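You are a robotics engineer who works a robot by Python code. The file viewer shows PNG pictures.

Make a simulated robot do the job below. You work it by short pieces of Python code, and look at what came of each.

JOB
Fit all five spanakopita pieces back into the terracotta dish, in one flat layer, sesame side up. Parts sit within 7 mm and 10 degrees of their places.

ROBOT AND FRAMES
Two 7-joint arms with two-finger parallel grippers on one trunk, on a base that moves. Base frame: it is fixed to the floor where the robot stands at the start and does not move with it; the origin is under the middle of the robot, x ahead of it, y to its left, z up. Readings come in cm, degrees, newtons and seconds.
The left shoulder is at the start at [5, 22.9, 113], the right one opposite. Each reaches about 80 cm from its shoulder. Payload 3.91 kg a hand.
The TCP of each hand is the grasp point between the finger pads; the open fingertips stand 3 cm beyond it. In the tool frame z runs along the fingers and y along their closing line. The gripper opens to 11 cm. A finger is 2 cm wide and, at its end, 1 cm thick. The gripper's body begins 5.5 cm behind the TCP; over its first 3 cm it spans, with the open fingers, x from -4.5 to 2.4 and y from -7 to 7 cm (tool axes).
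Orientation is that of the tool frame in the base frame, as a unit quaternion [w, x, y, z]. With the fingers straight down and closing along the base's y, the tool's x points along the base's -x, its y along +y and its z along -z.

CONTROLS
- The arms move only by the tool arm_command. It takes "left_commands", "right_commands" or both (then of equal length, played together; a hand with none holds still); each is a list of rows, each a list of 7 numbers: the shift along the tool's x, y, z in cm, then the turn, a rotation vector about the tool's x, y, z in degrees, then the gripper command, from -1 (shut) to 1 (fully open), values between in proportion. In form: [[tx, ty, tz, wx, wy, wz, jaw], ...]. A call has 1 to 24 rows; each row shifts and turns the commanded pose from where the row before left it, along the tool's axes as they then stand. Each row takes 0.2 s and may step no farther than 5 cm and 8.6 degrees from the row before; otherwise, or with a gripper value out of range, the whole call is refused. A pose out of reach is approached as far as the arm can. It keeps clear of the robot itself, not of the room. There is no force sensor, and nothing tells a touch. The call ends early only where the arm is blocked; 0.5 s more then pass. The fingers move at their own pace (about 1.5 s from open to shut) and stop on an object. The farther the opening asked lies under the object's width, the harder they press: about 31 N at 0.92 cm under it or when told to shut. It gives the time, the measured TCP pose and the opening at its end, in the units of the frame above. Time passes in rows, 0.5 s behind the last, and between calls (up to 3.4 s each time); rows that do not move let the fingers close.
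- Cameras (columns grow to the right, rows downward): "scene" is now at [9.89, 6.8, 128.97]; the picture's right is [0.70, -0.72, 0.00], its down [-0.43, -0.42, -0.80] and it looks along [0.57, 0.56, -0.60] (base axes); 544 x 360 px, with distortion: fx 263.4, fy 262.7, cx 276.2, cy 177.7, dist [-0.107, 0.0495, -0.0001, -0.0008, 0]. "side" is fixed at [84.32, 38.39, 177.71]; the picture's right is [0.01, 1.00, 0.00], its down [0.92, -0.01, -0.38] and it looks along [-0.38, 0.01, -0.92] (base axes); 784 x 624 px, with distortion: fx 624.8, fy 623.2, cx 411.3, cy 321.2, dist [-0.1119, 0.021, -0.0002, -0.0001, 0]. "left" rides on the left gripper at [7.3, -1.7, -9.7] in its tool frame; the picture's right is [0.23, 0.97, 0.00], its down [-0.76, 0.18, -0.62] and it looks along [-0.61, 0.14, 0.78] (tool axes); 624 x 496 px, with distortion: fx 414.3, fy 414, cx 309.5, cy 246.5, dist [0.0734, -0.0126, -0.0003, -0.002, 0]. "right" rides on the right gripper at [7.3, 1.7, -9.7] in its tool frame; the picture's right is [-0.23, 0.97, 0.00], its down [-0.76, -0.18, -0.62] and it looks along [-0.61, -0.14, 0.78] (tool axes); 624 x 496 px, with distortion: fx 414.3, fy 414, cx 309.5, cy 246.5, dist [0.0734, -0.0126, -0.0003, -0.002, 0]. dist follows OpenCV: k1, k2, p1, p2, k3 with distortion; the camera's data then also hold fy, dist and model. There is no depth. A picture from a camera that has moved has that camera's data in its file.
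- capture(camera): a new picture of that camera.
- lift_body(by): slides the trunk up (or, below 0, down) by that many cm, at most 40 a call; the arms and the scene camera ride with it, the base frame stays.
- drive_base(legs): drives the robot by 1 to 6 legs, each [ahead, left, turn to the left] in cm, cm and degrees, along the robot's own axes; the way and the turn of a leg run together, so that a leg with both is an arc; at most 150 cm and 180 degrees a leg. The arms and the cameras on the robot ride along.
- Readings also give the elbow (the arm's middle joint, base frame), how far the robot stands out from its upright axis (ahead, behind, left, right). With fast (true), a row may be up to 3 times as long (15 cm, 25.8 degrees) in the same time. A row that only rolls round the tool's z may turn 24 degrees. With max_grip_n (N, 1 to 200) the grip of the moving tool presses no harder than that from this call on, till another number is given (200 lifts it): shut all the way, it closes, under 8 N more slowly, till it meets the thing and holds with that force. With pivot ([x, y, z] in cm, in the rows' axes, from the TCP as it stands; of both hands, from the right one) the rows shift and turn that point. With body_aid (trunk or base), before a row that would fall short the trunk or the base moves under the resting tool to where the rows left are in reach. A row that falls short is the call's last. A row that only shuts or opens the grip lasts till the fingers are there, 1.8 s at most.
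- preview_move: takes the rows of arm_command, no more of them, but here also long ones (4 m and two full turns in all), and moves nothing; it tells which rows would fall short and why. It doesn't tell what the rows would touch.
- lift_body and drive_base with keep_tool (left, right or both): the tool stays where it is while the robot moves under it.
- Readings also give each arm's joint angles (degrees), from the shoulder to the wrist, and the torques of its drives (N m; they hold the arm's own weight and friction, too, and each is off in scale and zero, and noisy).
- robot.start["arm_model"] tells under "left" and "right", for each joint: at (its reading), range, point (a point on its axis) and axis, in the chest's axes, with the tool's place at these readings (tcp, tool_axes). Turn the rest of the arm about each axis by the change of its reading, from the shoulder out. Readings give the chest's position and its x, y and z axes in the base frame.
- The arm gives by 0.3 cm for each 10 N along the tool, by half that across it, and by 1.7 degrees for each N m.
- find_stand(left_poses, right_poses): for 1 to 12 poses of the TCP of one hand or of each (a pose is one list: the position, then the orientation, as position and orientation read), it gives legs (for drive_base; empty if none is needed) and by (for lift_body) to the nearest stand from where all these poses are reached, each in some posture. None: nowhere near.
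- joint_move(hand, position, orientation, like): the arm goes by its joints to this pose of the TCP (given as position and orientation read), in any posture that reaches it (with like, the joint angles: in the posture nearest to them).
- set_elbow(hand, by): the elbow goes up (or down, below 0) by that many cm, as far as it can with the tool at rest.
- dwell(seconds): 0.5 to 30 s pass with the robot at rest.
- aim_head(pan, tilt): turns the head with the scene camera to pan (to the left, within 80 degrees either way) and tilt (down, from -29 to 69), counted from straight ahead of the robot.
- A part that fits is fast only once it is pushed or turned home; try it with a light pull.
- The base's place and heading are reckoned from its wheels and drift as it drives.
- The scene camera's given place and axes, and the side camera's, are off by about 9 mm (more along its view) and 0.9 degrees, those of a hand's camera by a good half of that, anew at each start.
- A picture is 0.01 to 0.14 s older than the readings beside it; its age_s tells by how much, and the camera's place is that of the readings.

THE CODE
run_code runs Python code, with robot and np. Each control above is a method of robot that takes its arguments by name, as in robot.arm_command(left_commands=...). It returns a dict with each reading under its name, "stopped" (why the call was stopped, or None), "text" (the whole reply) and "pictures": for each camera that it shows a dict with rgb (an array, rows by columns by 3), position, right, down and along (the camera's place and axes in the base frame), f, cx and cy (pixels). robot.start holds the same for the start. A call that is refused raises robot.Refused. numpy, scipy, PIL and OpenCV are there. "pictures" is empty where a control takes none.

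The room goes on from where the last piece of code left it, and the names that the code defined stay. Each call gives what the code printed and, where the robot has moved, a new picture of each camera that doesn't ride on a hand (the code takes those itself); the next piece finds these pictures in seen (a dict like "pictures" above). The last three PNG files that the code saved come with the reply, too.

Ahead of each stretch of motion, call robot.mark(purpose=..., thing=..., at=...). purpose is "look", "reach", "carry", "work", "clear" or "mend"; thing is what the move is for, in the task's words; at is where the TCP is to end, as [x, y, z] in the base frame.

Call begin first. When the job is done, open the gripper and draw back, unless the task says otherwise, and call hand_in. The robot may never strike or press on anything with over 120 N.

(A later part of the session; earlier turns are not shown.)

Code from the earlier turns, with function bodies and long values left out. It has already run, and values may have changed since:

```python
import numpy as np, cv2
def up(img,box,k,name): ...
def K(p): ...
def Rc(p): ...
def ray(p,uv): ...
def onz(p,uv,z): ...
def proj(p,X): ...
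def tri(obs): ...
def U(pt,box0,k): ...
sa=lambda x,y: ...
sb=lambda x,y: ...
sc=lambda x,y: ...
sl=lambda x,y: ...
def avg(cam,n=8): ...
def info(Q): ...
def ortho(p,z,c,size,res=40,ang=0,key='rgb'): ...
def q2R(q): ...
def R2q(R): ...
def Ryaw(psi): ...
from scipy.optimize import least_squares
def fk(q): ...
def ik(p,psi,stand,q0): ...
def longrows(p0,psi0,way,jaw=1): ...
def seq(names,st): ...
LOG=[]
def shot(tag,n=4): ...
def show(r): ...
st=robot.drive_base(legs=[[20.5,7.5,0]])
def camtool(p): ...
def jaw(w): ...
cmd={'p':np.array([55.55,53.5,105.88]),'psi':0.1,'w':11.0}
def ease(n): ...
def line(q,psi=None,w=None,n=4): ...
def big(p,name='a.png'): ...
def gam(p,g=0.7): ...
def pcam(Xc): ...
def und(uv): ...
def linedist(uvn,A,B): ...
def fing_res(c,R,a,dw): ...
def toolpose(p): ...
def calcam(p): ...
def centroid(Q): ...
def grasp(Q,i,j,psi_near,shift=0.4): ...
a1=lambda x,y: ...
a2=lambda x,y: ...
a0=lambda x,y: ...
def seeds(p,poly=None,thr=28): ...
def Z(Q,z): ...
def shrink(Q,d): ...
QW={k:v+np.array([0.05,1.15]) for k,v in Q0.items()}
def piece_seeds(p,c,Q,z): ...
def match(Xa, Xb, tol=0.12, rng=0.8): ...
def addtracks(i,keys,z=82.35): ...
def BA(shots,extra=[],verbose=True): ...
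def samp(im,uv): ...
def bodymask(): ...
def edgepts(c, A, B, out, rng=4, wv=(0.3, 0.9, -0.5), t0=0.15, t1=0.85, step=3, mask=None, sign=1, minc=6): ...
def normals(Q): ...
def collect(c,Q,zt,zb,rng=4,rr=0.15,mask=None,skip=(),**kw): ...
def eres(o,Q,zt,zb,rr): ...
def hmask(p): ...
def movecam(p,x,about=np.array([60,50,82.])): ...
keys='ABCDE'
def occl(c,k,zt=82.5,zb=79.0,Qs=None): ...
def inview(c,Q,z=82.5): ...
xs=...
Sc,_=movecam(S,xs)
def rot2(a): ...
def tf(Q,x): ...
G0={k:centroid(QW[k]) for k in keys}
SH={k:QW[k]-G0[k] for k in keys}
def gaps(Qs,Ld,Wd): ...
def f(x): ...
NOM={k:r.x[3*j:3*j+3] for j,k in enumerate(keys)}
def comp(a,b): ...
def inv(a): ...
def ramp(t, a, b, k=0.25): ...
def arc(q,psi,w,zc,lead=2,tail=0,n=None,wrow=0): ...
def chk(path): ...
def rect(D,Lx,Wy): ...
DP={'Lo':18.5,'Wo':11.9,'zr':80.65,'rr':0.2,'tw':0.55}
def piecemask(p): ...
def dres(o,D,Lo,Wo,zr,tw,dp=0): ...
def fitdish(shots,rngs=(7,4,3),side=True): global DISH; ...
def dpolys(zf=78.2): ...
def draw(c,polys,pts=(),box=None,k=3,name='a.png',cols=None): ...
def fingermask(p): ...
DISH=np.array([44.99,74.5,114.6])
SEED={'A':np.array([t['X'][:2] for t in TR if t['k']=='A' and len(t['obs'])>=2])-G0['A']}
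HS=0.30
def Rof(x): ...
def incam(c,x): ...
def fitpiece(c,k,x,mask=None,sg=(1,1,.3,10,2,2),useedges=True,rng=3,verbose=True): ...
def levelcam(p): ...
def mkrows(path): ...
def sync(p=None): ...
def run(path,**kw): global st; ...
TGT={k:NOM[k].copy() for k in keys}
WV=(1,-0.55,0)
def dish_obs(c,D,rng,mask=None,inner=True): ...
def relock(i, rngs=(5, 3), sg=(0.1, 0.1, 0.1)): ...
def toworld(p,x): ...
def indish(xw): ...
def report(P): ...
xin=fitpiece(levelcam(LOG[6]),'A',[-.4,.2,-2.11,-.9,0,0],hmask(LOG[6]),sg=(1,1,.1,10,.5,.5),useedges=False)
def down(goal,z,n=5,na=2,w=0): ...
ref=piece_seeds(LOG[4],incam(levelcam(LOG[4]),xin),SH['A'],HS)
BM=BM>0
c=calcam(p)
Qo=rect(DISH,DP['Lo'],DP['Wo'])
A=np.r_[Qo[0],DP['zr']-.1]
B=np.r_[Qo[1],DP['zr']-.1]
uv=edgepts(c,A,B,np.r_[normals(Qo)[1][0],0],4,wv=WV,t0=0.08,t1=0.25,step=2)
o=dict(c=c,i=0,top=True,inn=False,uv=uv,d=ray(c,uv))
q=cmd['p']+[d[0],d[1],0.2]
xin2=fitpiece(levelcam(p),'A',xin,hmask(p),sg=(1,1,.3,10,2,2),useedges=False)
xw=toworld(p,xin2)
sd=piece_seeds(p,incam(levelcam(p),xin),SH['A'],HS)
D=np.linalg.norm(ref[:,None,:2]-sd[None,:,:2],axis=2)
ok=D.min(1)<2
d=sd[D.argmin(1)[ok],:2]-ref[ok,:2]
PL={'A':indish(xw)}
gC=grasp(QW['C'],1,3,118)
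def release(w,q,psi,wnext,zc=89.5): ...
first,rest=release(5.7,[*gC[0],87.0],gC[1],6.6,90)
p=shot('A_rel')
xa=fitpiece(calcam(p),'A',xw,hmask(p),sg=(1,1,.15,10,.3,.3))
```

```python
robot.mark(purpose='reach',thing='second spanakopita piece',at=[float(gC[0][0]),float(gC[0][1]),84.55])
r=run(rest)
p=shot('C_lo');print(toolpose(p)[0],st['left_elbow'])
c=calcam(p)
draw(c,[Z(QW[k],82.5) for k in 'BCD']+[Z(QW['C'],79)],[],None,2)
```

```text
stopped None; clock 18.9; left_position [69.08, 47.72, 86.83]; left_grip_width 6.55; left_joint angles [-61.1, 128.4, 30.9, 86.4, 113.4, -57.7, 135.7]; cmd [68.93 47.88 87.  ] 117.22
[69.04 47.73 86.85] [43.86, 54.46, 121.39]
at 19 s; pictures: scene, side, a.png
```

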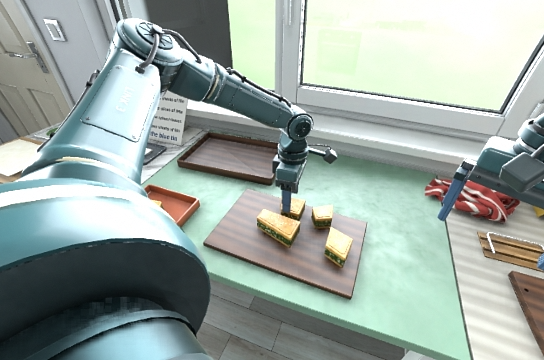

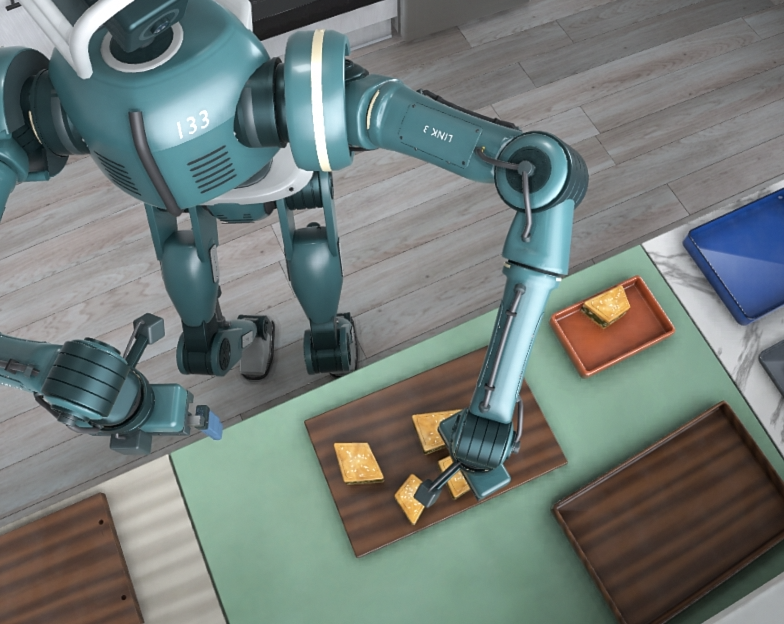

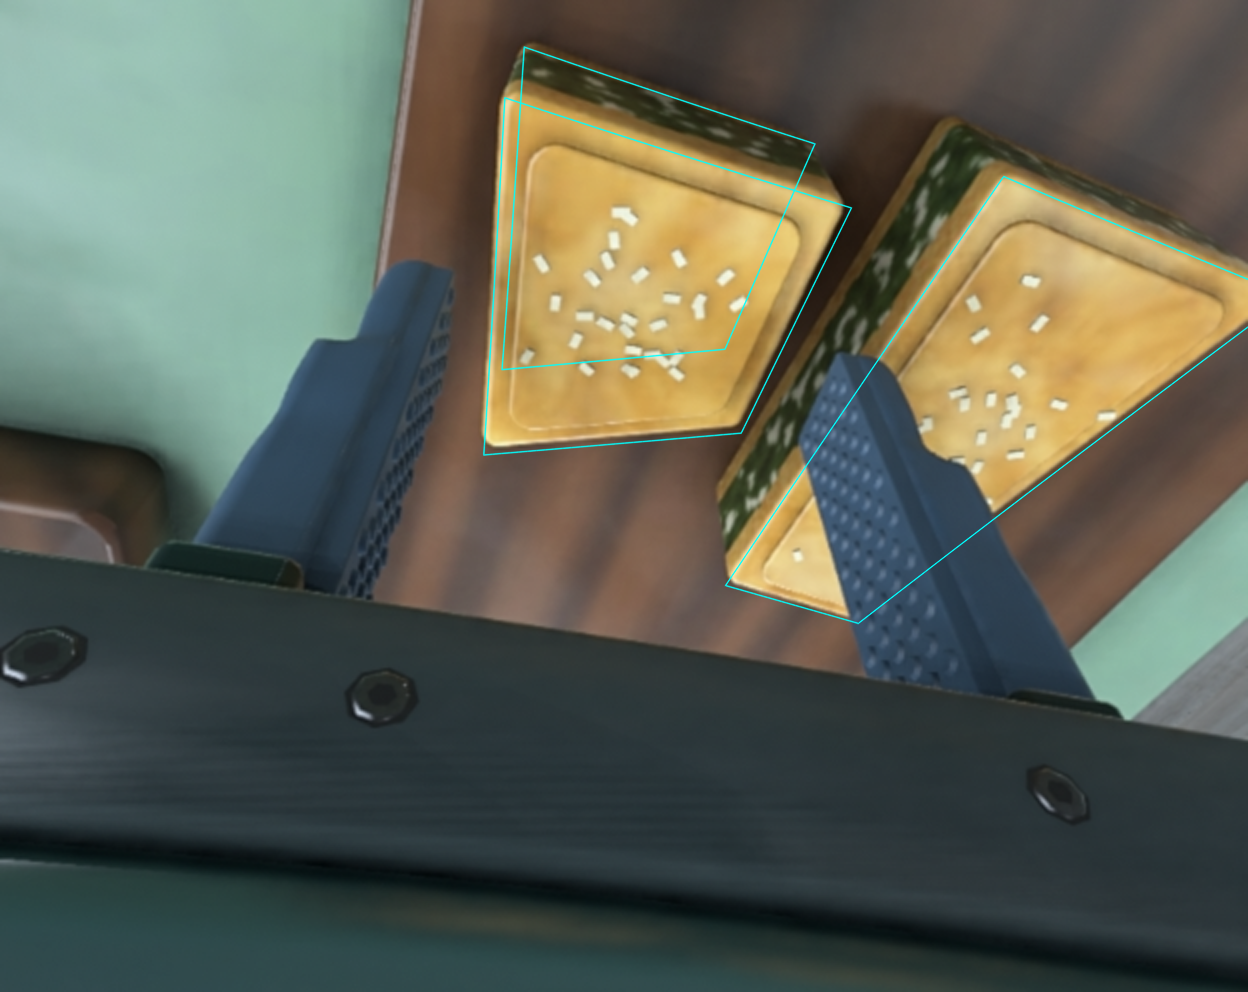

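```python
BOARDV={k:[1,2,3] for k in 'BCDE'}
def refit(ks,newshots,rngs=(6,3)):
    for k in ks:
        for i in newshots:
            if i not in BOARDV[k]: BOARDV[k].append(i)
    shots=sorted(set(sum([BOARDV[k] for k in ks],[])));free=[i for i in shots if i in newshots]
    for i in free: LOG[i].setdefault('pose',toolpose(LOG[i]))
    for rng in rngs:
        O=[]
        for k in ks:
            for o in collect(Sc,QW[k],82.5,79,rng=2,mask=occl(Sc,k,Qs=QW),step=2):
                if o['top']: o['k']=k;o['s']=None;O.append(o)
            for i in BOARDV[k]:
                c=calcam(LOG[i])
                if not inview(c,QW[k]): continue
                for o in collect(c,QW[k],82.5,78.98,rng=rng if i in free else 3,mask=hmask(LOG[i])|occl(c,k,Qs={j:QW[j] for j in (ks if i>3 else QW)})):
                    if len(o['uv'])>=5: o['k']=k;o['s']=i;O.append(o)
        base={i:LOG[i]['pose'][0]-toolpose(LOG[i])[0] for i in free}
        def res(x):
            Qs={k:x[8*j:8*j+8].reshape(4,2) for j,k in enumerate(ks)};d=x[8*len(ks):].reshape(-1,3);out=[]
            for o in O:
                dp=d[free.index(o['s'])]-base[o['s']] if o['s'] in free else 0
                out.append(eres(dict(o,c={'position':o['c']['position']+dp}),Qs[o['k']],82.5,78.98,.15)-(0.02 if o['s'] is None else 0))
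            return out
        W=[1/(0.012+np.linalg.norm(o['c']['position']-np.r_[QW[o['k']].mean(0),82])/o['c']['f']*0.3)*(1 if o['top'] else .5)*min(1,np.sqrt(4/len(o['uv']))) for o in O]
        q0=np.ravel([QW[k] for k in ks]);nq=len(q0)
        r=least_squares(lambda x:np.concatenate([e*w for e,w in zip(res(x),W)]+[(x[:nq]-q0)/.3,x[nq:]/.15]),np.r_[q0,np.ravel([base[i] for i in free])],loss='soft_l1')
        for j,k in enumerate(ks): QW[k]=r.x[8*j:8*j+8].reshape(4,2)
        d=r.x[nq:].reshape(-1,3)
        for j,i in enumerate(free): LOG[i]['pose']=(toolpose(LOG[i])[0]+d[j],toolpose(LOG[i])[1])
    print('pose corr',d)
    for k in ks:
        print(k,*info(QW[k]));SH[k]=QW[k]-G0[k]
    print([(o['k']+str(o['i']),o['s'],len(e),float(e.mean().round(3))) for o,e in zip(O,res(r.x))])
    return O
def learnseeds(k,i):
    c=calcam(LOG[i]);sd=piece_seeds(LOG[i],c,QW[k],82.8);SEED[k]=onz(c,sd[:,:2],82.8)[:,:2]-G0[k];print(k,'seeds',len(sd))
O=refit('BC',[10]);learnseeds('C',10)
def fingers(x,y,psi,w,z):
    return [Z(tf(np.array([[-1,s*w/2],[1,s*w/2],[1,s*(w/2+1)],[-1,s*(w/2+1)]]),np.array([x,y,psi])),z) for s in(1,-1)]
gC=grasp(QW['C'],1,3,118,shift=0.3)
c=calcam(LOG[10])
draw(c,[Z(QW[k],82.5) for k in 'BC']+[Z(QW['C'],79)]+fingers(*gC[0],gC[1],6.4,82.5),[o['uv'] for o in O if o['s']==10],(200,0,624,330),3)
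sync()
```

```text
pose corr [[-0.12  0.07 -0.06]]
B [ 6.   10.28  3.65 10.56] [ 76.95  90.21  89.8  103.05] [  18.76  108.55 -161.25  -84.3 ] 49.58893288034051
C [5.98 7.01 5.38 4.85] [ 89.6   81.91  75.22 113.27] [  23.32  121.41 -133.82  -67.08] 32.72485378922215
[('B2', None, 8, 0.01), ('B3', None, 23, -0.002), ('B0', 1, 12, 0.003), ('B1', 1, 28, 0.007), ('B2', 1, 6, -0.051), ('B3', 1, 31, 0.008), ('B0', 2, 25, 0.003), ('B1', 2, 5, 0.001), ('B2', 2, 10, -0.028), ('B3', 2, 38, -0.001), ('B2', 3, 5, -0.007), ('B3', 3, 50, -0.002), ('B0', 10, 16, -0.021), ('B1', 10, 51, -0.016), ('B2', 10, 16, 0.005), ('B3', 10, 37, -0.0), ('C2', None, 12, -0.002), ('C3', None, 11, 0.005), ('C0', 1, 14, -0.011), ('C1', 1, 16, 0.002), ('C2', 1, 13, 0.018), ('C3', 1, 11, 0.016), ('C1', 2, 10, -0.0), ('C2', 2, 14, 0.023), ('C0', 10, 32, 0.014), ('C1', 10, 41, -0.0), ('C2', 10, 30, -0.004), ('C3', 10, 29, -0.002)]
C seeds 24
grasp [68.98 47.79] psi 117.2 width 5.49 max 5.64 along edges 3.41 1.84 of [7.01 4.85] G [69.26 47.59]
sync [-0.01 -0.08 -0.21] 0.18 tilt [-0.21  0.11]
at 19 s; pictures: a.png
```

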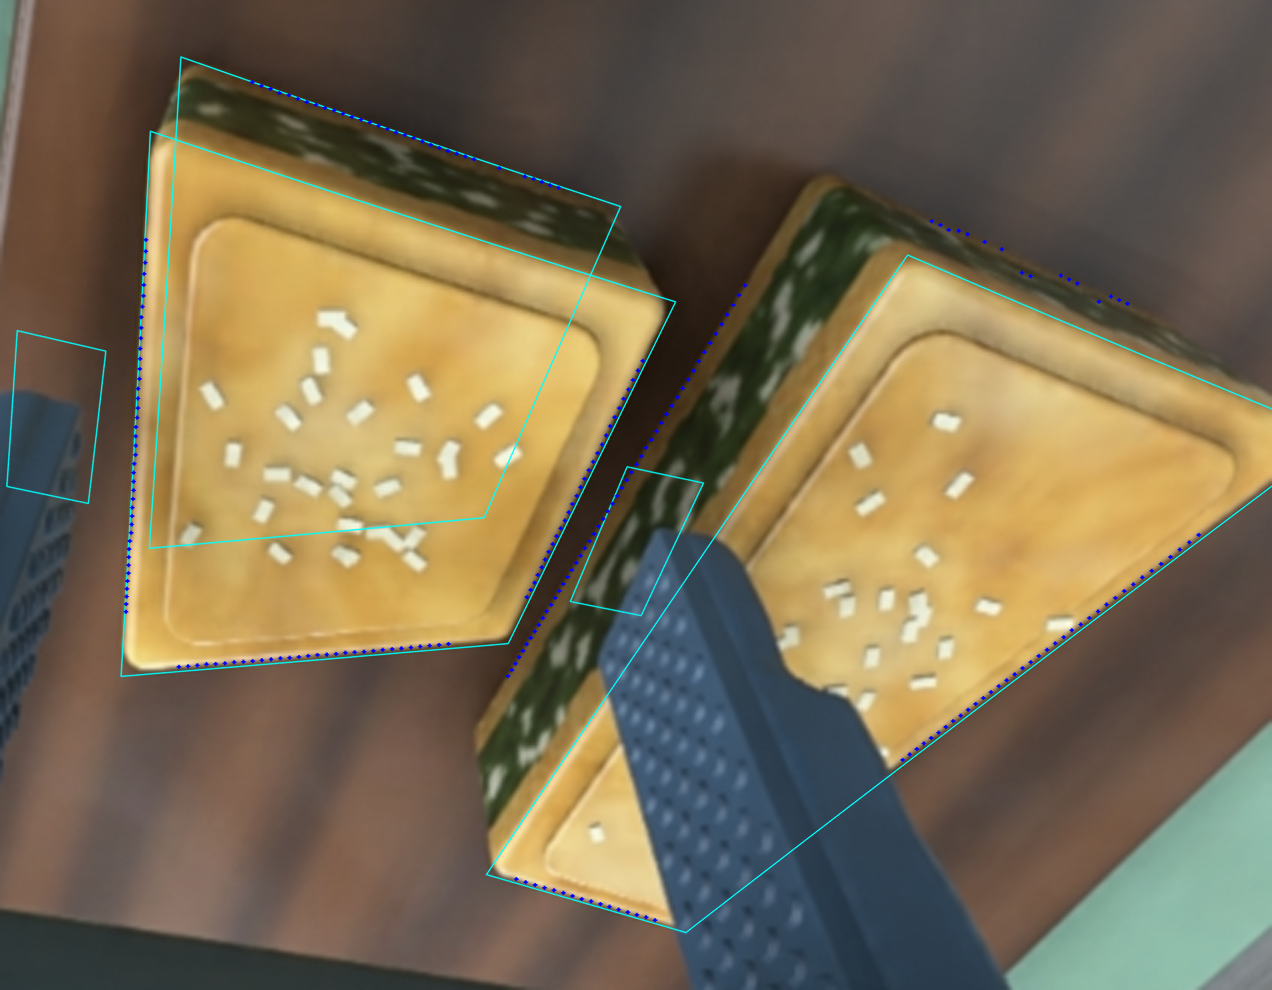

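```python
def pdist(P,Q):
    best=-9
    for A,B in((P,Q),(Q,P)):
        if info(A)[3]<0: A=A[::-1]
        e,n=normals(A)
        for i in range(len(A)): best=max(best,((B-A[i])@n[i]).min())
    return best
gC=grasp(QW['C'],1,3,118,shift=0.5)
F=fingers(*gC[0],gC[1],6.2,0)
cl=[[round(pdist(f[:,:2],QW[k]),2) for k in 'BCD'] for f in F];print(cl)
assert np.min(cl)>0.2
path=down(np.r_[gC[0],gC[1]],84.55,n=4,na=2,w=6.2);path.append((path[-1][0],path[-1][1],0))
r=run(path,max_grip_n=8)
p=shot('C_grip');print(toolpose(p)[0]);big(p)
hand=np.r_[cmd['p'][:2],cmd['psi']];inh=comp(inv(hand),np.r_[G0['C'],0])
xin=fitpiece(levelcam(p),'C',[inh[0],inh[1],-2.05,inh[2],0,0],hmask(p),sg=(1,1,.2,10,.5,.5));print(inh)
```

```text
grasp [68.89 47.96] psi 117.2 width 5.46 max 5.61 along edges 3.61 1.64 of [7.01 4.85] G [69.26 47.59]
[[np.float64(0.32), np.float64(0.29), np.float64(5.86)], [np.float64(7.44), np.float64(0.29), np.float64(4.81)]]
stopped None; clock 20.8; left_position [68.96, 47.9, 84.81]; left_grip_width 5.59; left_joint angles [-62.5, 130.2, 27.8, 85.6, 115.3, -53.0, 134.1]; cmd [68.89 47.96 84.55] 117.16
[69.   47.9  84.86]
C [  -0.48   -0.15   -2.26 -116.73   -0.11    0.22] seeds 24 rms 0.25 [(0, np.False_, 36, 0.002), (1, np.True_, 38, -0.003), (2, np.True_, 33, 0.002), (3, np.True_, 11, -0.004)]
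[  -0.49   -0.14 -117.16]
at 21 s; pictures: scene, side, a.png
```

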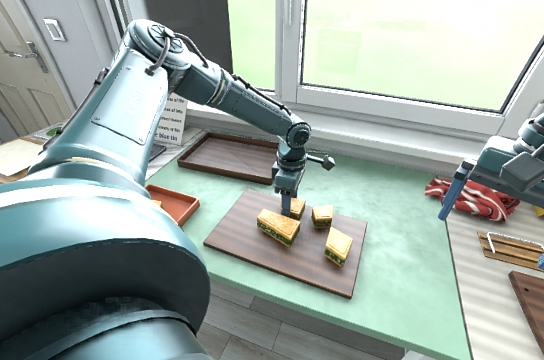

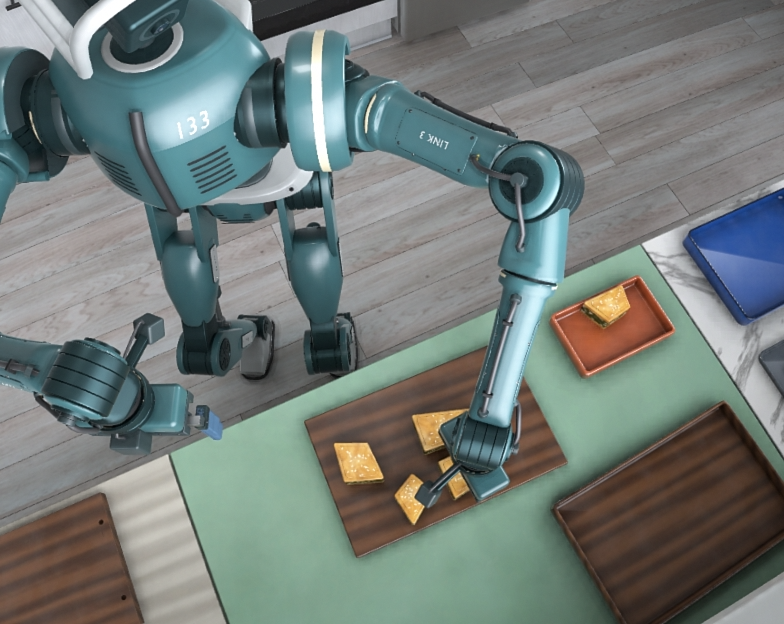

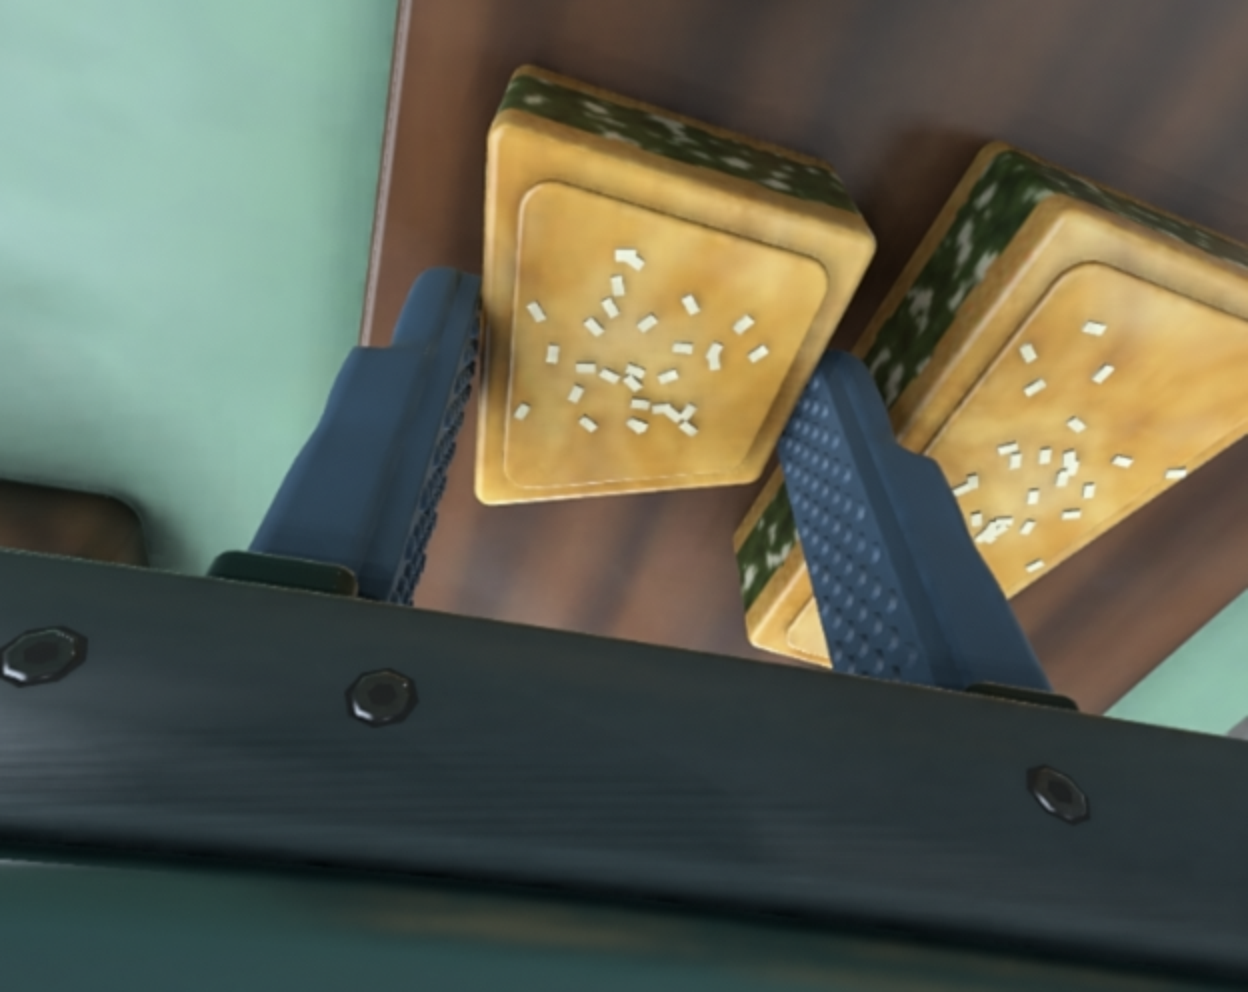

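```python
def layout():
    def f(x):
        Qs={k:tf(SH[k],x[3*j:3*j+3]) for j,k in enumerate(keys)};g=gaps(Qs,x[15],x[16])
        return np.concatenate([v-(0 if n.endswith('w') else x[17]) for n,v in g.items()])
    r=least_squares(f,np.r_[np.ravel([NOM[k] for k in keys]),16.88,10.3,0.19]);print(r.x[15:],np.abs(r.fun).max())
    for j,k in enumerate(keys): NOM[k]=r.x[3*j:3*j+3]
layout()
def handgoal(P,xin):
    g=comp(comp(DISH,P),inv(np.r_[xin[:2],xin[3]]));return g
def near(g,psi): g=g.copy();g[2]+=360*np.round((psi-g[2])/360);return g
def carry(goal,zc,zend,lead=3,tail=2):
    p0=cmd['p'];dps=goal[2]-cmd['psi'];dist=np.linalg.norm(goal[:2]-p0[:2])
    m=int(np.ceil(max(abs(dps)/8.4/0.88,dist/3.6/0.72,3)));n=lead+m+tail-1;assert n<=24,n
    t=np.arange(1,n+1.);a=ramp(t,lead-1,n-tail,0.28);b=ramp(t,lead-1,n-tail,0.12)
    up_=ramp(t,0,lead+2,0.3);dn=ramp(t,n-tail-2,n,0.3)
    return [(np.r_[p0[:2]+(goal[:2]-p0[:2])*a[i],p0[2]+(zc-p0[2])*up_[i]+(zend-zc)*dn[i]],cmd['psi']+dps*b[i],0) for i in range(n)]
TGT['C']=NOM['C']+[-0.08,0.07,0]
report({**PL,'C':TGT['C']});ENT=NOM['C']+[-0.02,-0.4,0];report({**PL,'C':ENT})
cmd.update(p=np.array([68.9,47.95,84.78]),R=None)
goal=near(handgoal(ENT,xin),118);print(goal)
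path=carry(goal,91.5,88.7,lead=4)
for x in path: print(x[0],round(x[1],1))
chk(path)
robot.mark(purpose='carry',thing='second spanakopita piece',at=[float(goal[0]),float(goal[1]),84.3])
r=run(path)
p=shot('C_c1');print(toolpose(p)[0]-cmd['p']);O=relock(12)
xin2=fitpiece(levelcam(p),'C',xin,hmask(p),sg=(1,1,.3,10,2,2),useedges=False)
xw=toworld(p,xin2);print(xw);report({**PL,'C':indish(xw)})
draw(calcam(p),dpolys(78.5)[:2]+[Z(tf(SH['A'],comp(DISH,PL['A'])),82.05)],[o['uv'] for o in O],None,2)
```

```text
[16.88 10.28  0.2 ] 0.0314691287697067
A off nominal [-0.1   0.03 -0.26]
C off nominal [-0.08  0.07  0.  ]
{'C0w': [0.16, 0.18], 'C3w': [0.24, 0.22], 'A3w': [0.33, 0.27], 'A0C2': [0.17, 0.19]}
A off nominal [-0.1   0.03 -0.26]
C off nominal [-0.02 -0.4   0.  ]
{'C0w': [0.22, 0.24], 'C3w': [0.71, 0.69], 'A3w': [0.33, 0.27], 'A0C2': [0.3, 0.32]}
[ 45.23  69.08 118.18]
[68.9  47.95 85.22] 117.2
[68.9  47.95 86.54] 117.2
[68.9  47.95 88.14] 117.2
[68.55 48.26 89.74] 117.2
[67.51 49.19 91.06] 117.3
[65.77 50.74 91.5 ] 117.4
[63.39 52.87 91.5 ] 117.4
[60.86 55.13 91.5 ] 117.5
[58.33 57.38 91.5 ] 117.6
[55.8  59.64 91.5 ] 117.7
[53.27 61.9  91.5 ] 117.8
[50.74 64.16 91.5 ] 117.9
[48.36 66.29 91.5 ] 118.0
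[46.62 67.84 91.5 ] 118.1
[45.58 68.77 91.08] 118.1
[45.23 69.08 90.1 ] 118.2
[45.23 69.08 89.12] 118.2
[45.23 69.08 88.7 ] 118.2
18 max step 3.39 0.09 every row is in reach
stopped None; clock 25.0; left_position [45.26, 69.08, 88.56]; left_grip_width 0.1; left_joint angles [19.9, 116.0, -58.7, 96.8, 115.4, -53.3, 98.5]; cmd [45.23 69.08 88.7 ] 118.18
[ 0.11 -0.05 -0.18]
relock [0.01 0.04 0.02] [(1, np.False_, 23, -0.0, 0.004), (2, np.True_, 50, -0.0, 0.007), (3, np.False_, 57, -0.001, 0.017)]
C [  -0.48   -0.15   -2.26 -116.73   -0.11    0.22] seeds 0 rms None []
[45.72 68.71 86.29  1.33 -0.01 -0.19]
A off nominal [-0.1   0.03 -0.26]
C off nominal [-0.09 -0.52 -0.12]
{'C0w': [0.16, 0.17], 'C3w': [0.83, 0.81], 'A3w': [0.33, 0.27], 'A0C2': [0.41, 0.42]}
at 25 s; pictures: scene, side, a.png
```

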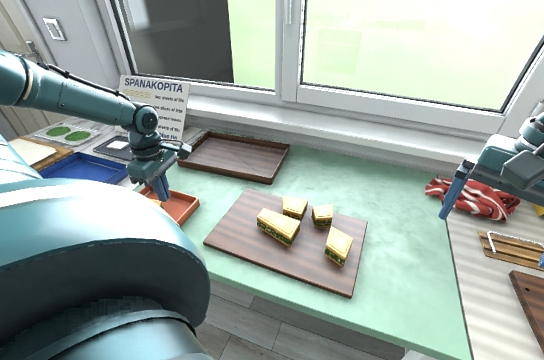

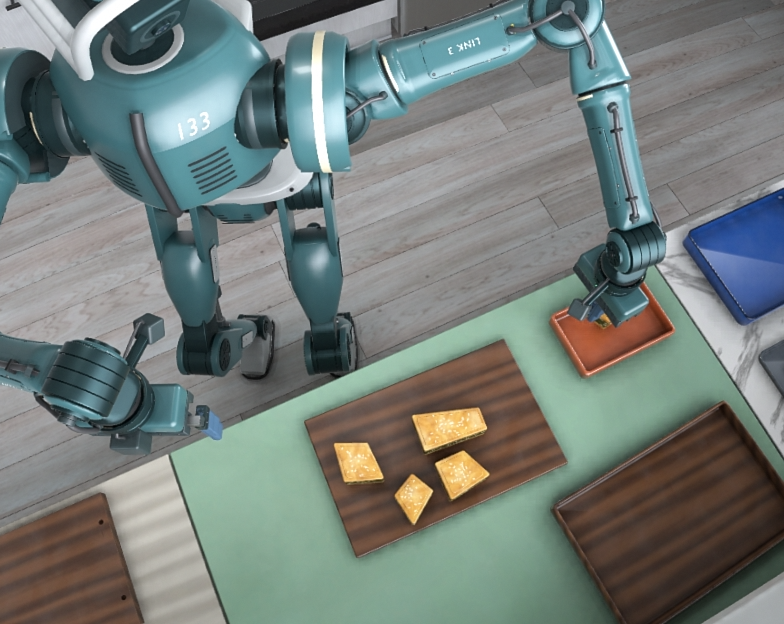

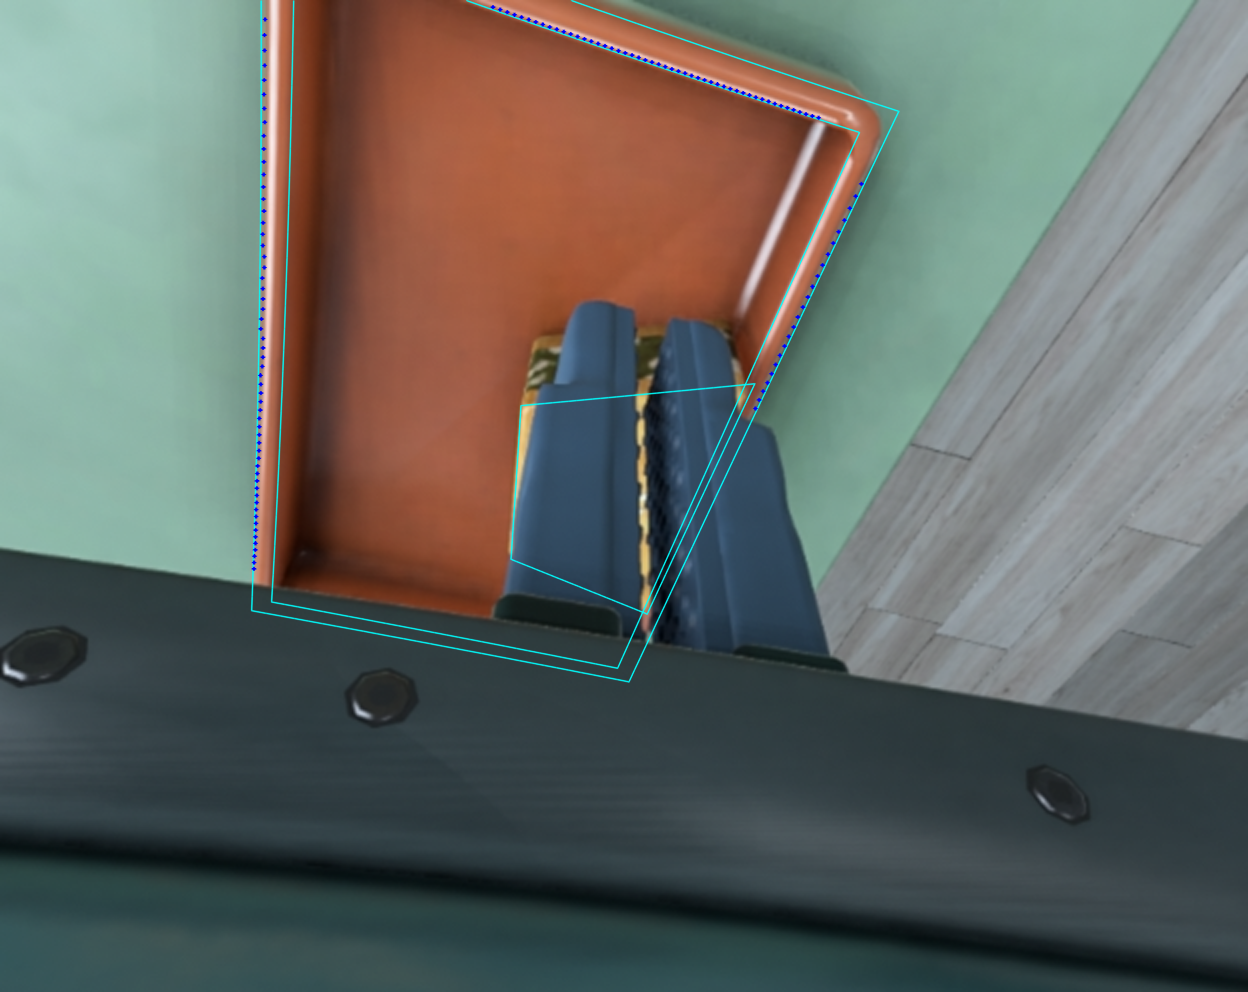

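```python
def sidecam(n=8):
    p=avg('side',n);q,_=movecam(p,xs);q['tag']='side';return q
S2=sidecam()
def fitside(c,k,x,z=82.5,skip=(),mask=None,rngs=(4,2,2)):
    x=np.array(x,float)
    for rng in rngs:
        Q=tf(SH[k],x);e,n=normals(Q);O=[]
        for i in range(4):
            if i in skip: continue
            top=(c['position'][:2]-Q[i])@n[i]<0
            uv=edgepts(c,np.r_[Q[i],z-.05],np.r_[Q[(i+1)%4],z-.05],np.r_[n[i],0],rng,step=2,mask=mask)
            if len(uv)>=3: O.append(dict(c=c,i=i,top=True,vis=not top,uv=uv,d=ray(c,uv)))
        def res(x):
            return [eres(o,tf(SH[k],x),z-(0.35 if o['vis'] else 0),0,.15)-0.02 for o in O]
        r=least_squares(lambda x:np.concatenate(res(x))/0.04,x,loss='soft_l1');x=r.x
    print(k,x,[(o['i'],o['vis'],len(e),float(e.mean().round(3))) for o,e in zip(O,res(x))]);return x
x_old=fitside(Sc,'C',np.r_[G0['C'],0])
x_new=fitside(S2,'C',np.r_[G0['C']+[0.4,-0.5],0]);print(x_new-x_old)
for k in 'BDE': print(fitside(S2,k,np.r_[G0[k],0])-fitside(Sc,k,np.r_[G0[k],0]))
XC=np.r_[G0['C'],0]+x_new-x_old
draw(S2,[Z(tf(SH['C'],XC),82.5),Z(QW['C'],82.5)],[],(380,395,510,530),8,cols=[(0,255,255),(255,0,255)])
sc2=robot.capture(camera='scene')['pictures']['scene'];up(sc2['rgb'],(240,180,370,280),8,'b.png')
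```

```text
C [69.23 47.64 -0.25] [(0, True, 14, -0.027), (1, True, 16, -0.001), (2, False, 12, -0.038), (3, False, 11, 0.01)]
C [69.5  47.13 -0.22] [(0, True, 14, -0.029), (1, True, 16, 0.0), (2, False, 12, -0.038), (3, False, 11, 0.008)]
[ 0.27 -0.5   0.03]
B [62.29 45.56 -0.07] [(0, True, 13, -0.036), (1, True, 23, -0.055), (2, False, 8, -0.031), (3, False, 23, -0.056)]
B [62.29 45.56 -0.01] [(0, True, 13, -0.037), (1, True, 23, -0.055), (2, False, 8, -0.032), (3, False, 23, -0.057)]
[ 0.   -0.   -0.06]
D [72.91 40.03  0.63] [(0, False, 10, -0.033), (1, True, 12, -0.049), (2, True, 14, -0.033), (3, False, 9, -0.053)]
D [72.91 40.03  0.57] [(0, False, 10, -0.031), (1, True, 12, -0.049), (2, True, 14, -0.032), (3, False, 9, -0.053)]
[-0.   -0.    0.06]
E [67.56 31.67  0.43] [(0, False, 14, -0.015), (1, True, 14, -0.043), (2, False, 14, -0.016), (3, False, 11, -0.055)]
E [67.56 31.67  0.42] [(0, False, 14, -0.016), (1, True, 14, -0.042), (2, False, 14, -0.016), (3, False, 11, -0.055)]
[ 0.   -0.    0.01]
at 25 s; pictures: a.png, b.png
```

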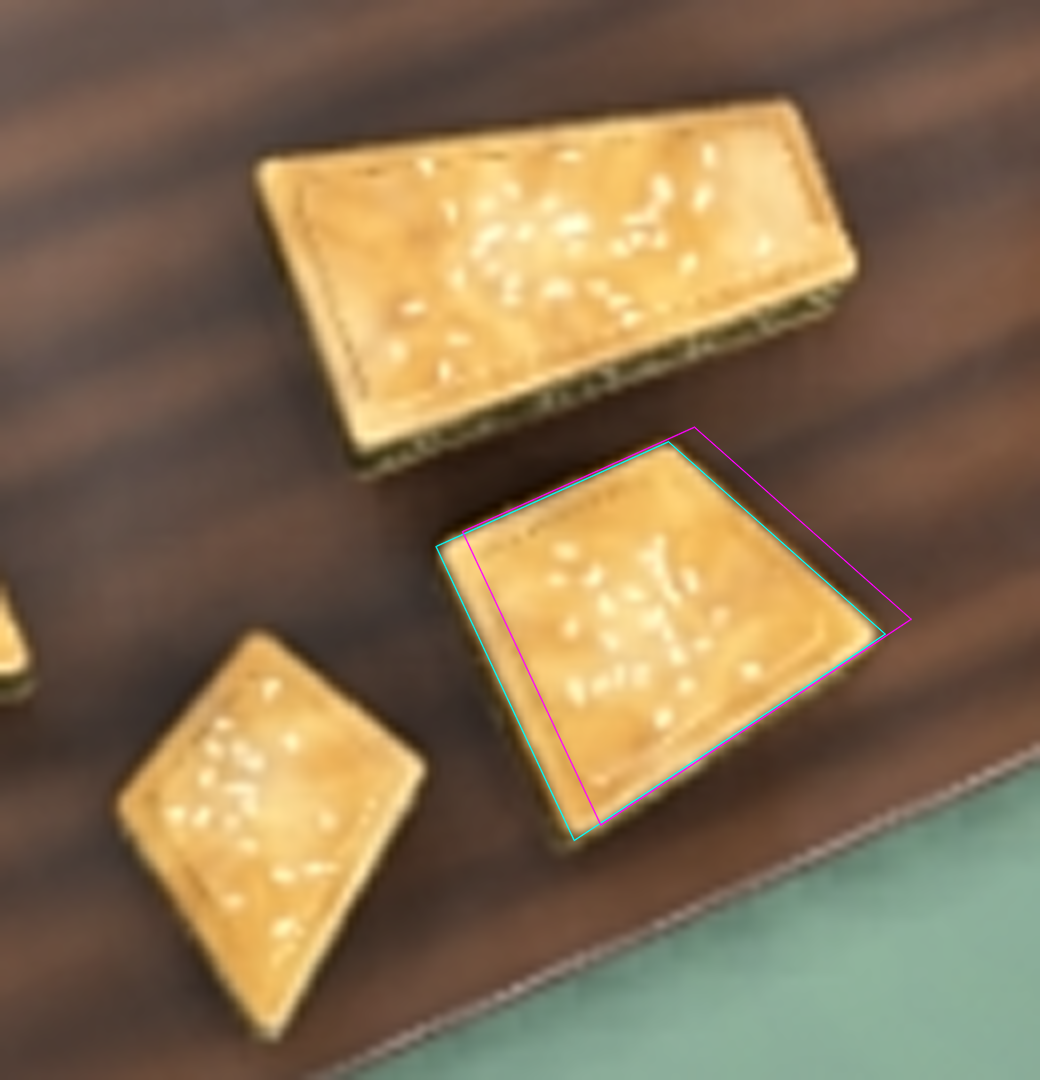

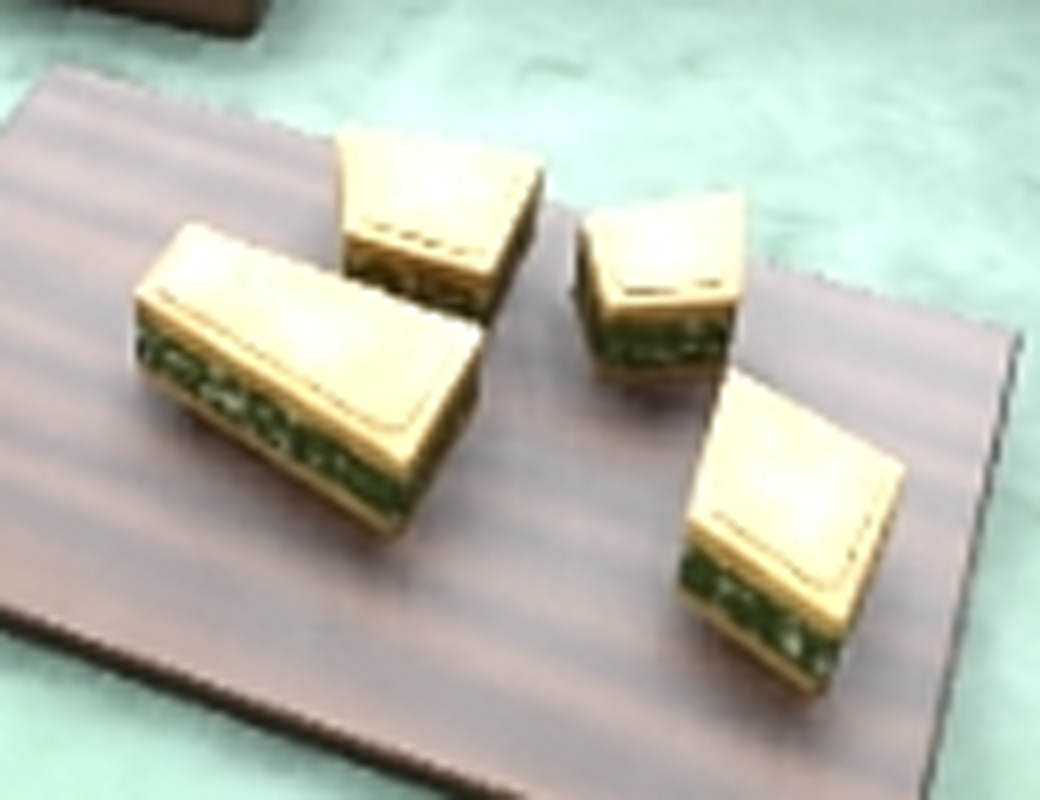

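```python
QW['C']=tf(SH['C'],XC);XB={k:np.r_[G0[k],0] for k in keys};XB['C']=XC
gC=grasp(QW['C'],1,3,118,shift=0.8)
def travel(q,psi,w,zc):
    p0=cmd['p'].copy();q=np.array(q,float);dps=psi-cmd['psi'];dist=np.linalg.norm((q-p0)[:2])
    m=int(np.ceil(max(abs(dps)/8.4/0.88,dist/3.8/0.72,4)));n=m+1;assert n<=24,n;t=np.arange(1,n+1.)
    a=ramp(t,0,m,0.28);b=ramp(t,0,m,0.12);up_=np.sin(np.clip(t/3,0,1)*np.pi/2);dn=ramp(t,n-4,n,0.3)
    return [(np.r_[p0[:2]+(q-p0)[:2]*a[i],p0[2]+(zc-p0[2])*up_[i]+(q[2]-zc)*dn[i]],cmd['psi']+dps*b[i],w) for i in range(n)]
path=travel([*gC[0],86.6],gC[1],6.2,89.2);chk(path)
robot.mark(purpose='mend',thing='second spanakopita piece, slipped from the grip',at=[float(gC[0][0]),float(gC[0][1]),84.2])
r=run(path)
p=shot('C_lo2');print(toolpose(p)[0]-cmd['p'],st['left_elbow'])
xc=fitpiece(calcam(p),'C',[XC[0],XC[1],82.5,XC[2],0,0],hmask(p),sg=(1,1,.2,10,.3,.3))
draw(calcam(p),[Z(QW['B'],82.5),Z(tf(SH['C'],xc[[0,1,3]]),xc[2])],[],None,2)
```

```text
grasp [69.02 47.72] psi 117.2 width 5.42 max 5.57 along edges 3.91 1.34 of [7.01 4.85] G [69.52 47.08]
13 max step 3.7 0.09 every row is in reach
stopped None; clock 28.0; left_position [69.06, 47.68, 86.93]; left_grip_width 6.19; left_joint angles [41.4, 51.4, -29.9, 86.8, 60.0, -104.3, 133.0]; cmd [69.02 47.72 86.6 ] 117.19
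[0.02 0.01 0.26] [40.32, 53.96, 99.24]
C [69.59 47.12 82.65 -0.21 -0.19 -0.13] seeds 24 rms 0.24 [(0, np.False_, 25, 0.004), (1, np.True_, 44, -0.006), (2, np.True_, 30, -0.0), (3, np.True_, 30, -0.003)]
at 28 s; pictures: scene, side, a.png
```

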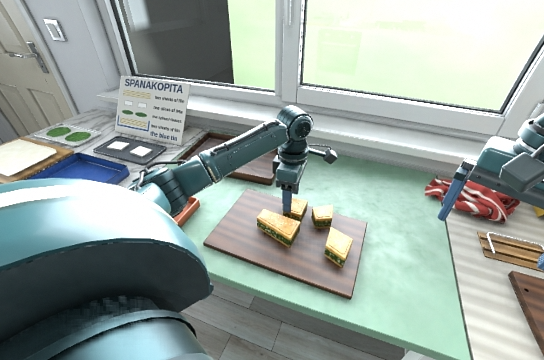

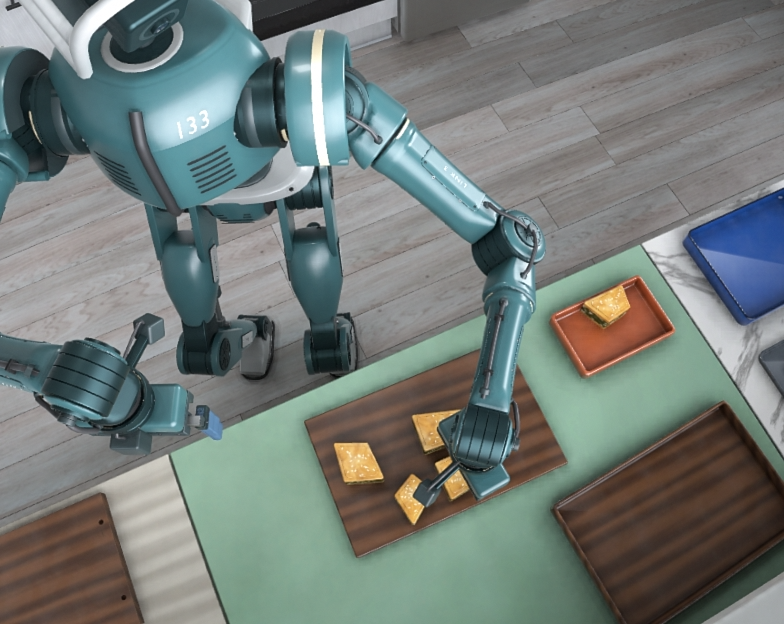

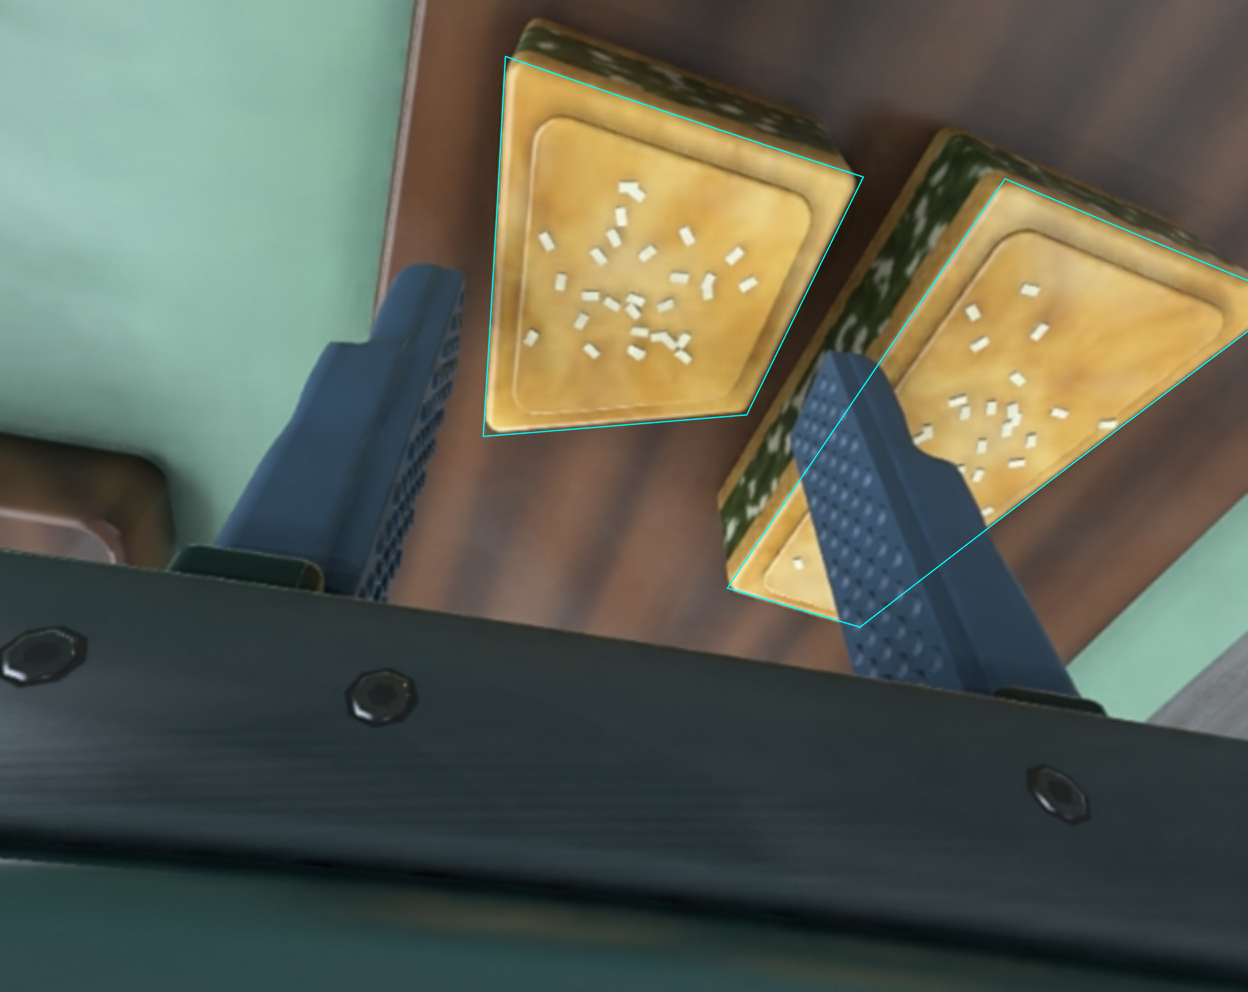

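```python
def regoal(p,k,xw,i,j,shift,g):
    # the command that brings the TCP to the grasp, from what this picture shows
    Q=tf(SH[k],xw[[0,1,3]]);P,psi,wm=grasp(Q,i,j,cmd['psi'],shift);t,Rt=p.get('pose') or toolpose(p)
    ps=np.degrees(np.arctan2(-Rt[1,0],-Rt[0,0]));dps=(psi-ps+180)%360-180;d=np.r_[P,xw[2]+3-g]-t;print('delta',d,round(dps,2),'tilt',np.degrees(Rt[:2,2]))
    return np.r_[cmd['p'][:2]+d[:2],cmd['psi']+dps],cmd['p'][2]+d[2],wm
goal,z,wm=regoal(p,'C',xc,1,3,0.8,1.27)
path=down(goal,z,n=4,na=2,w=6.2);path.append((path[-1][0],path[-1][1],0))
r=run(path,max_grip_n=14)
p=shot('C_grip2');print(toolpose(p)[0]-cmd['p'])
xin=fitpiece(levelcam(p),'C',[-.8,-.15,-1.73,-117,0,0],hmask(p),sg=(1,1,.2,10,.5,.5));big(p,'b.png')
if 5.3<st['left_grip_width']<5.7 and xin[2]>-1.95:
    robot.mark(purpose='carry',thing='second spanakopita piece',at=[45.0,69.2,83.8])
    r=run(line(cmd['p']+[0,0,1.2],n=3))
    p=shot('C_lift');print(toolpose(p)[0]-cmd['p'])
    xin2=fitpiece(levelcam(p),'C',xin,hmask(p),sg=(1,1,.3,10,3,3));big(p)
```

```text
grasp [69.11 47.75] psi 117.0 width 5.42 max 5.57 along edges 3.91 1.34 of [7.01 4.85] G [69.61 47.11]
delta [ 0.07  0.02 -2.48] -0.36 tilt [ 0.35 -0.11]
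stopped None; clock 30.2; left_position [69.22, 47.74, 84.32]; left_grip_width 5.53; left_joint angles [39.5, 50.4, -30.6, 84.9, 58.6, -101.1, 131.5]; cmd [69.09 47.74 84.12] 116.84
[ 0.23 -0.03  0.21]
C [  -0.71   -0.15   -1.78 -116.79   -0.19    0.37] seeds 23 rms 0.93 [(0, np.False_, 29, 0.004), (1, np.True_, 41, -0.005), (2, np.True_, 34, 0.006), (3, np.True_, 13, -0.003)]
stopped None; clock 31.1; left_position [69.14, 47.69, 85.53]; left_grip_width 5.53; left_joint angles [40.2, 50.8, -30.1, 85.8, 59.1, -102.6, 131.9]; cmd [69.09 47.74 85.32] 116.84
[ 0.04 -0.06  0.14]
C [  -0.71   -0.15   -1.78 -116.85   -0.2     0.35] seeds 23 rms 0.48 [(0, np.False_, 41, 0.005), (1, np.True_, 27, -0.006), (2, np.True_, 34, 0.008), (3, np.True_, 16, -0.007)]
at 31 s; pictures: scene, side, b.png, a.png
```

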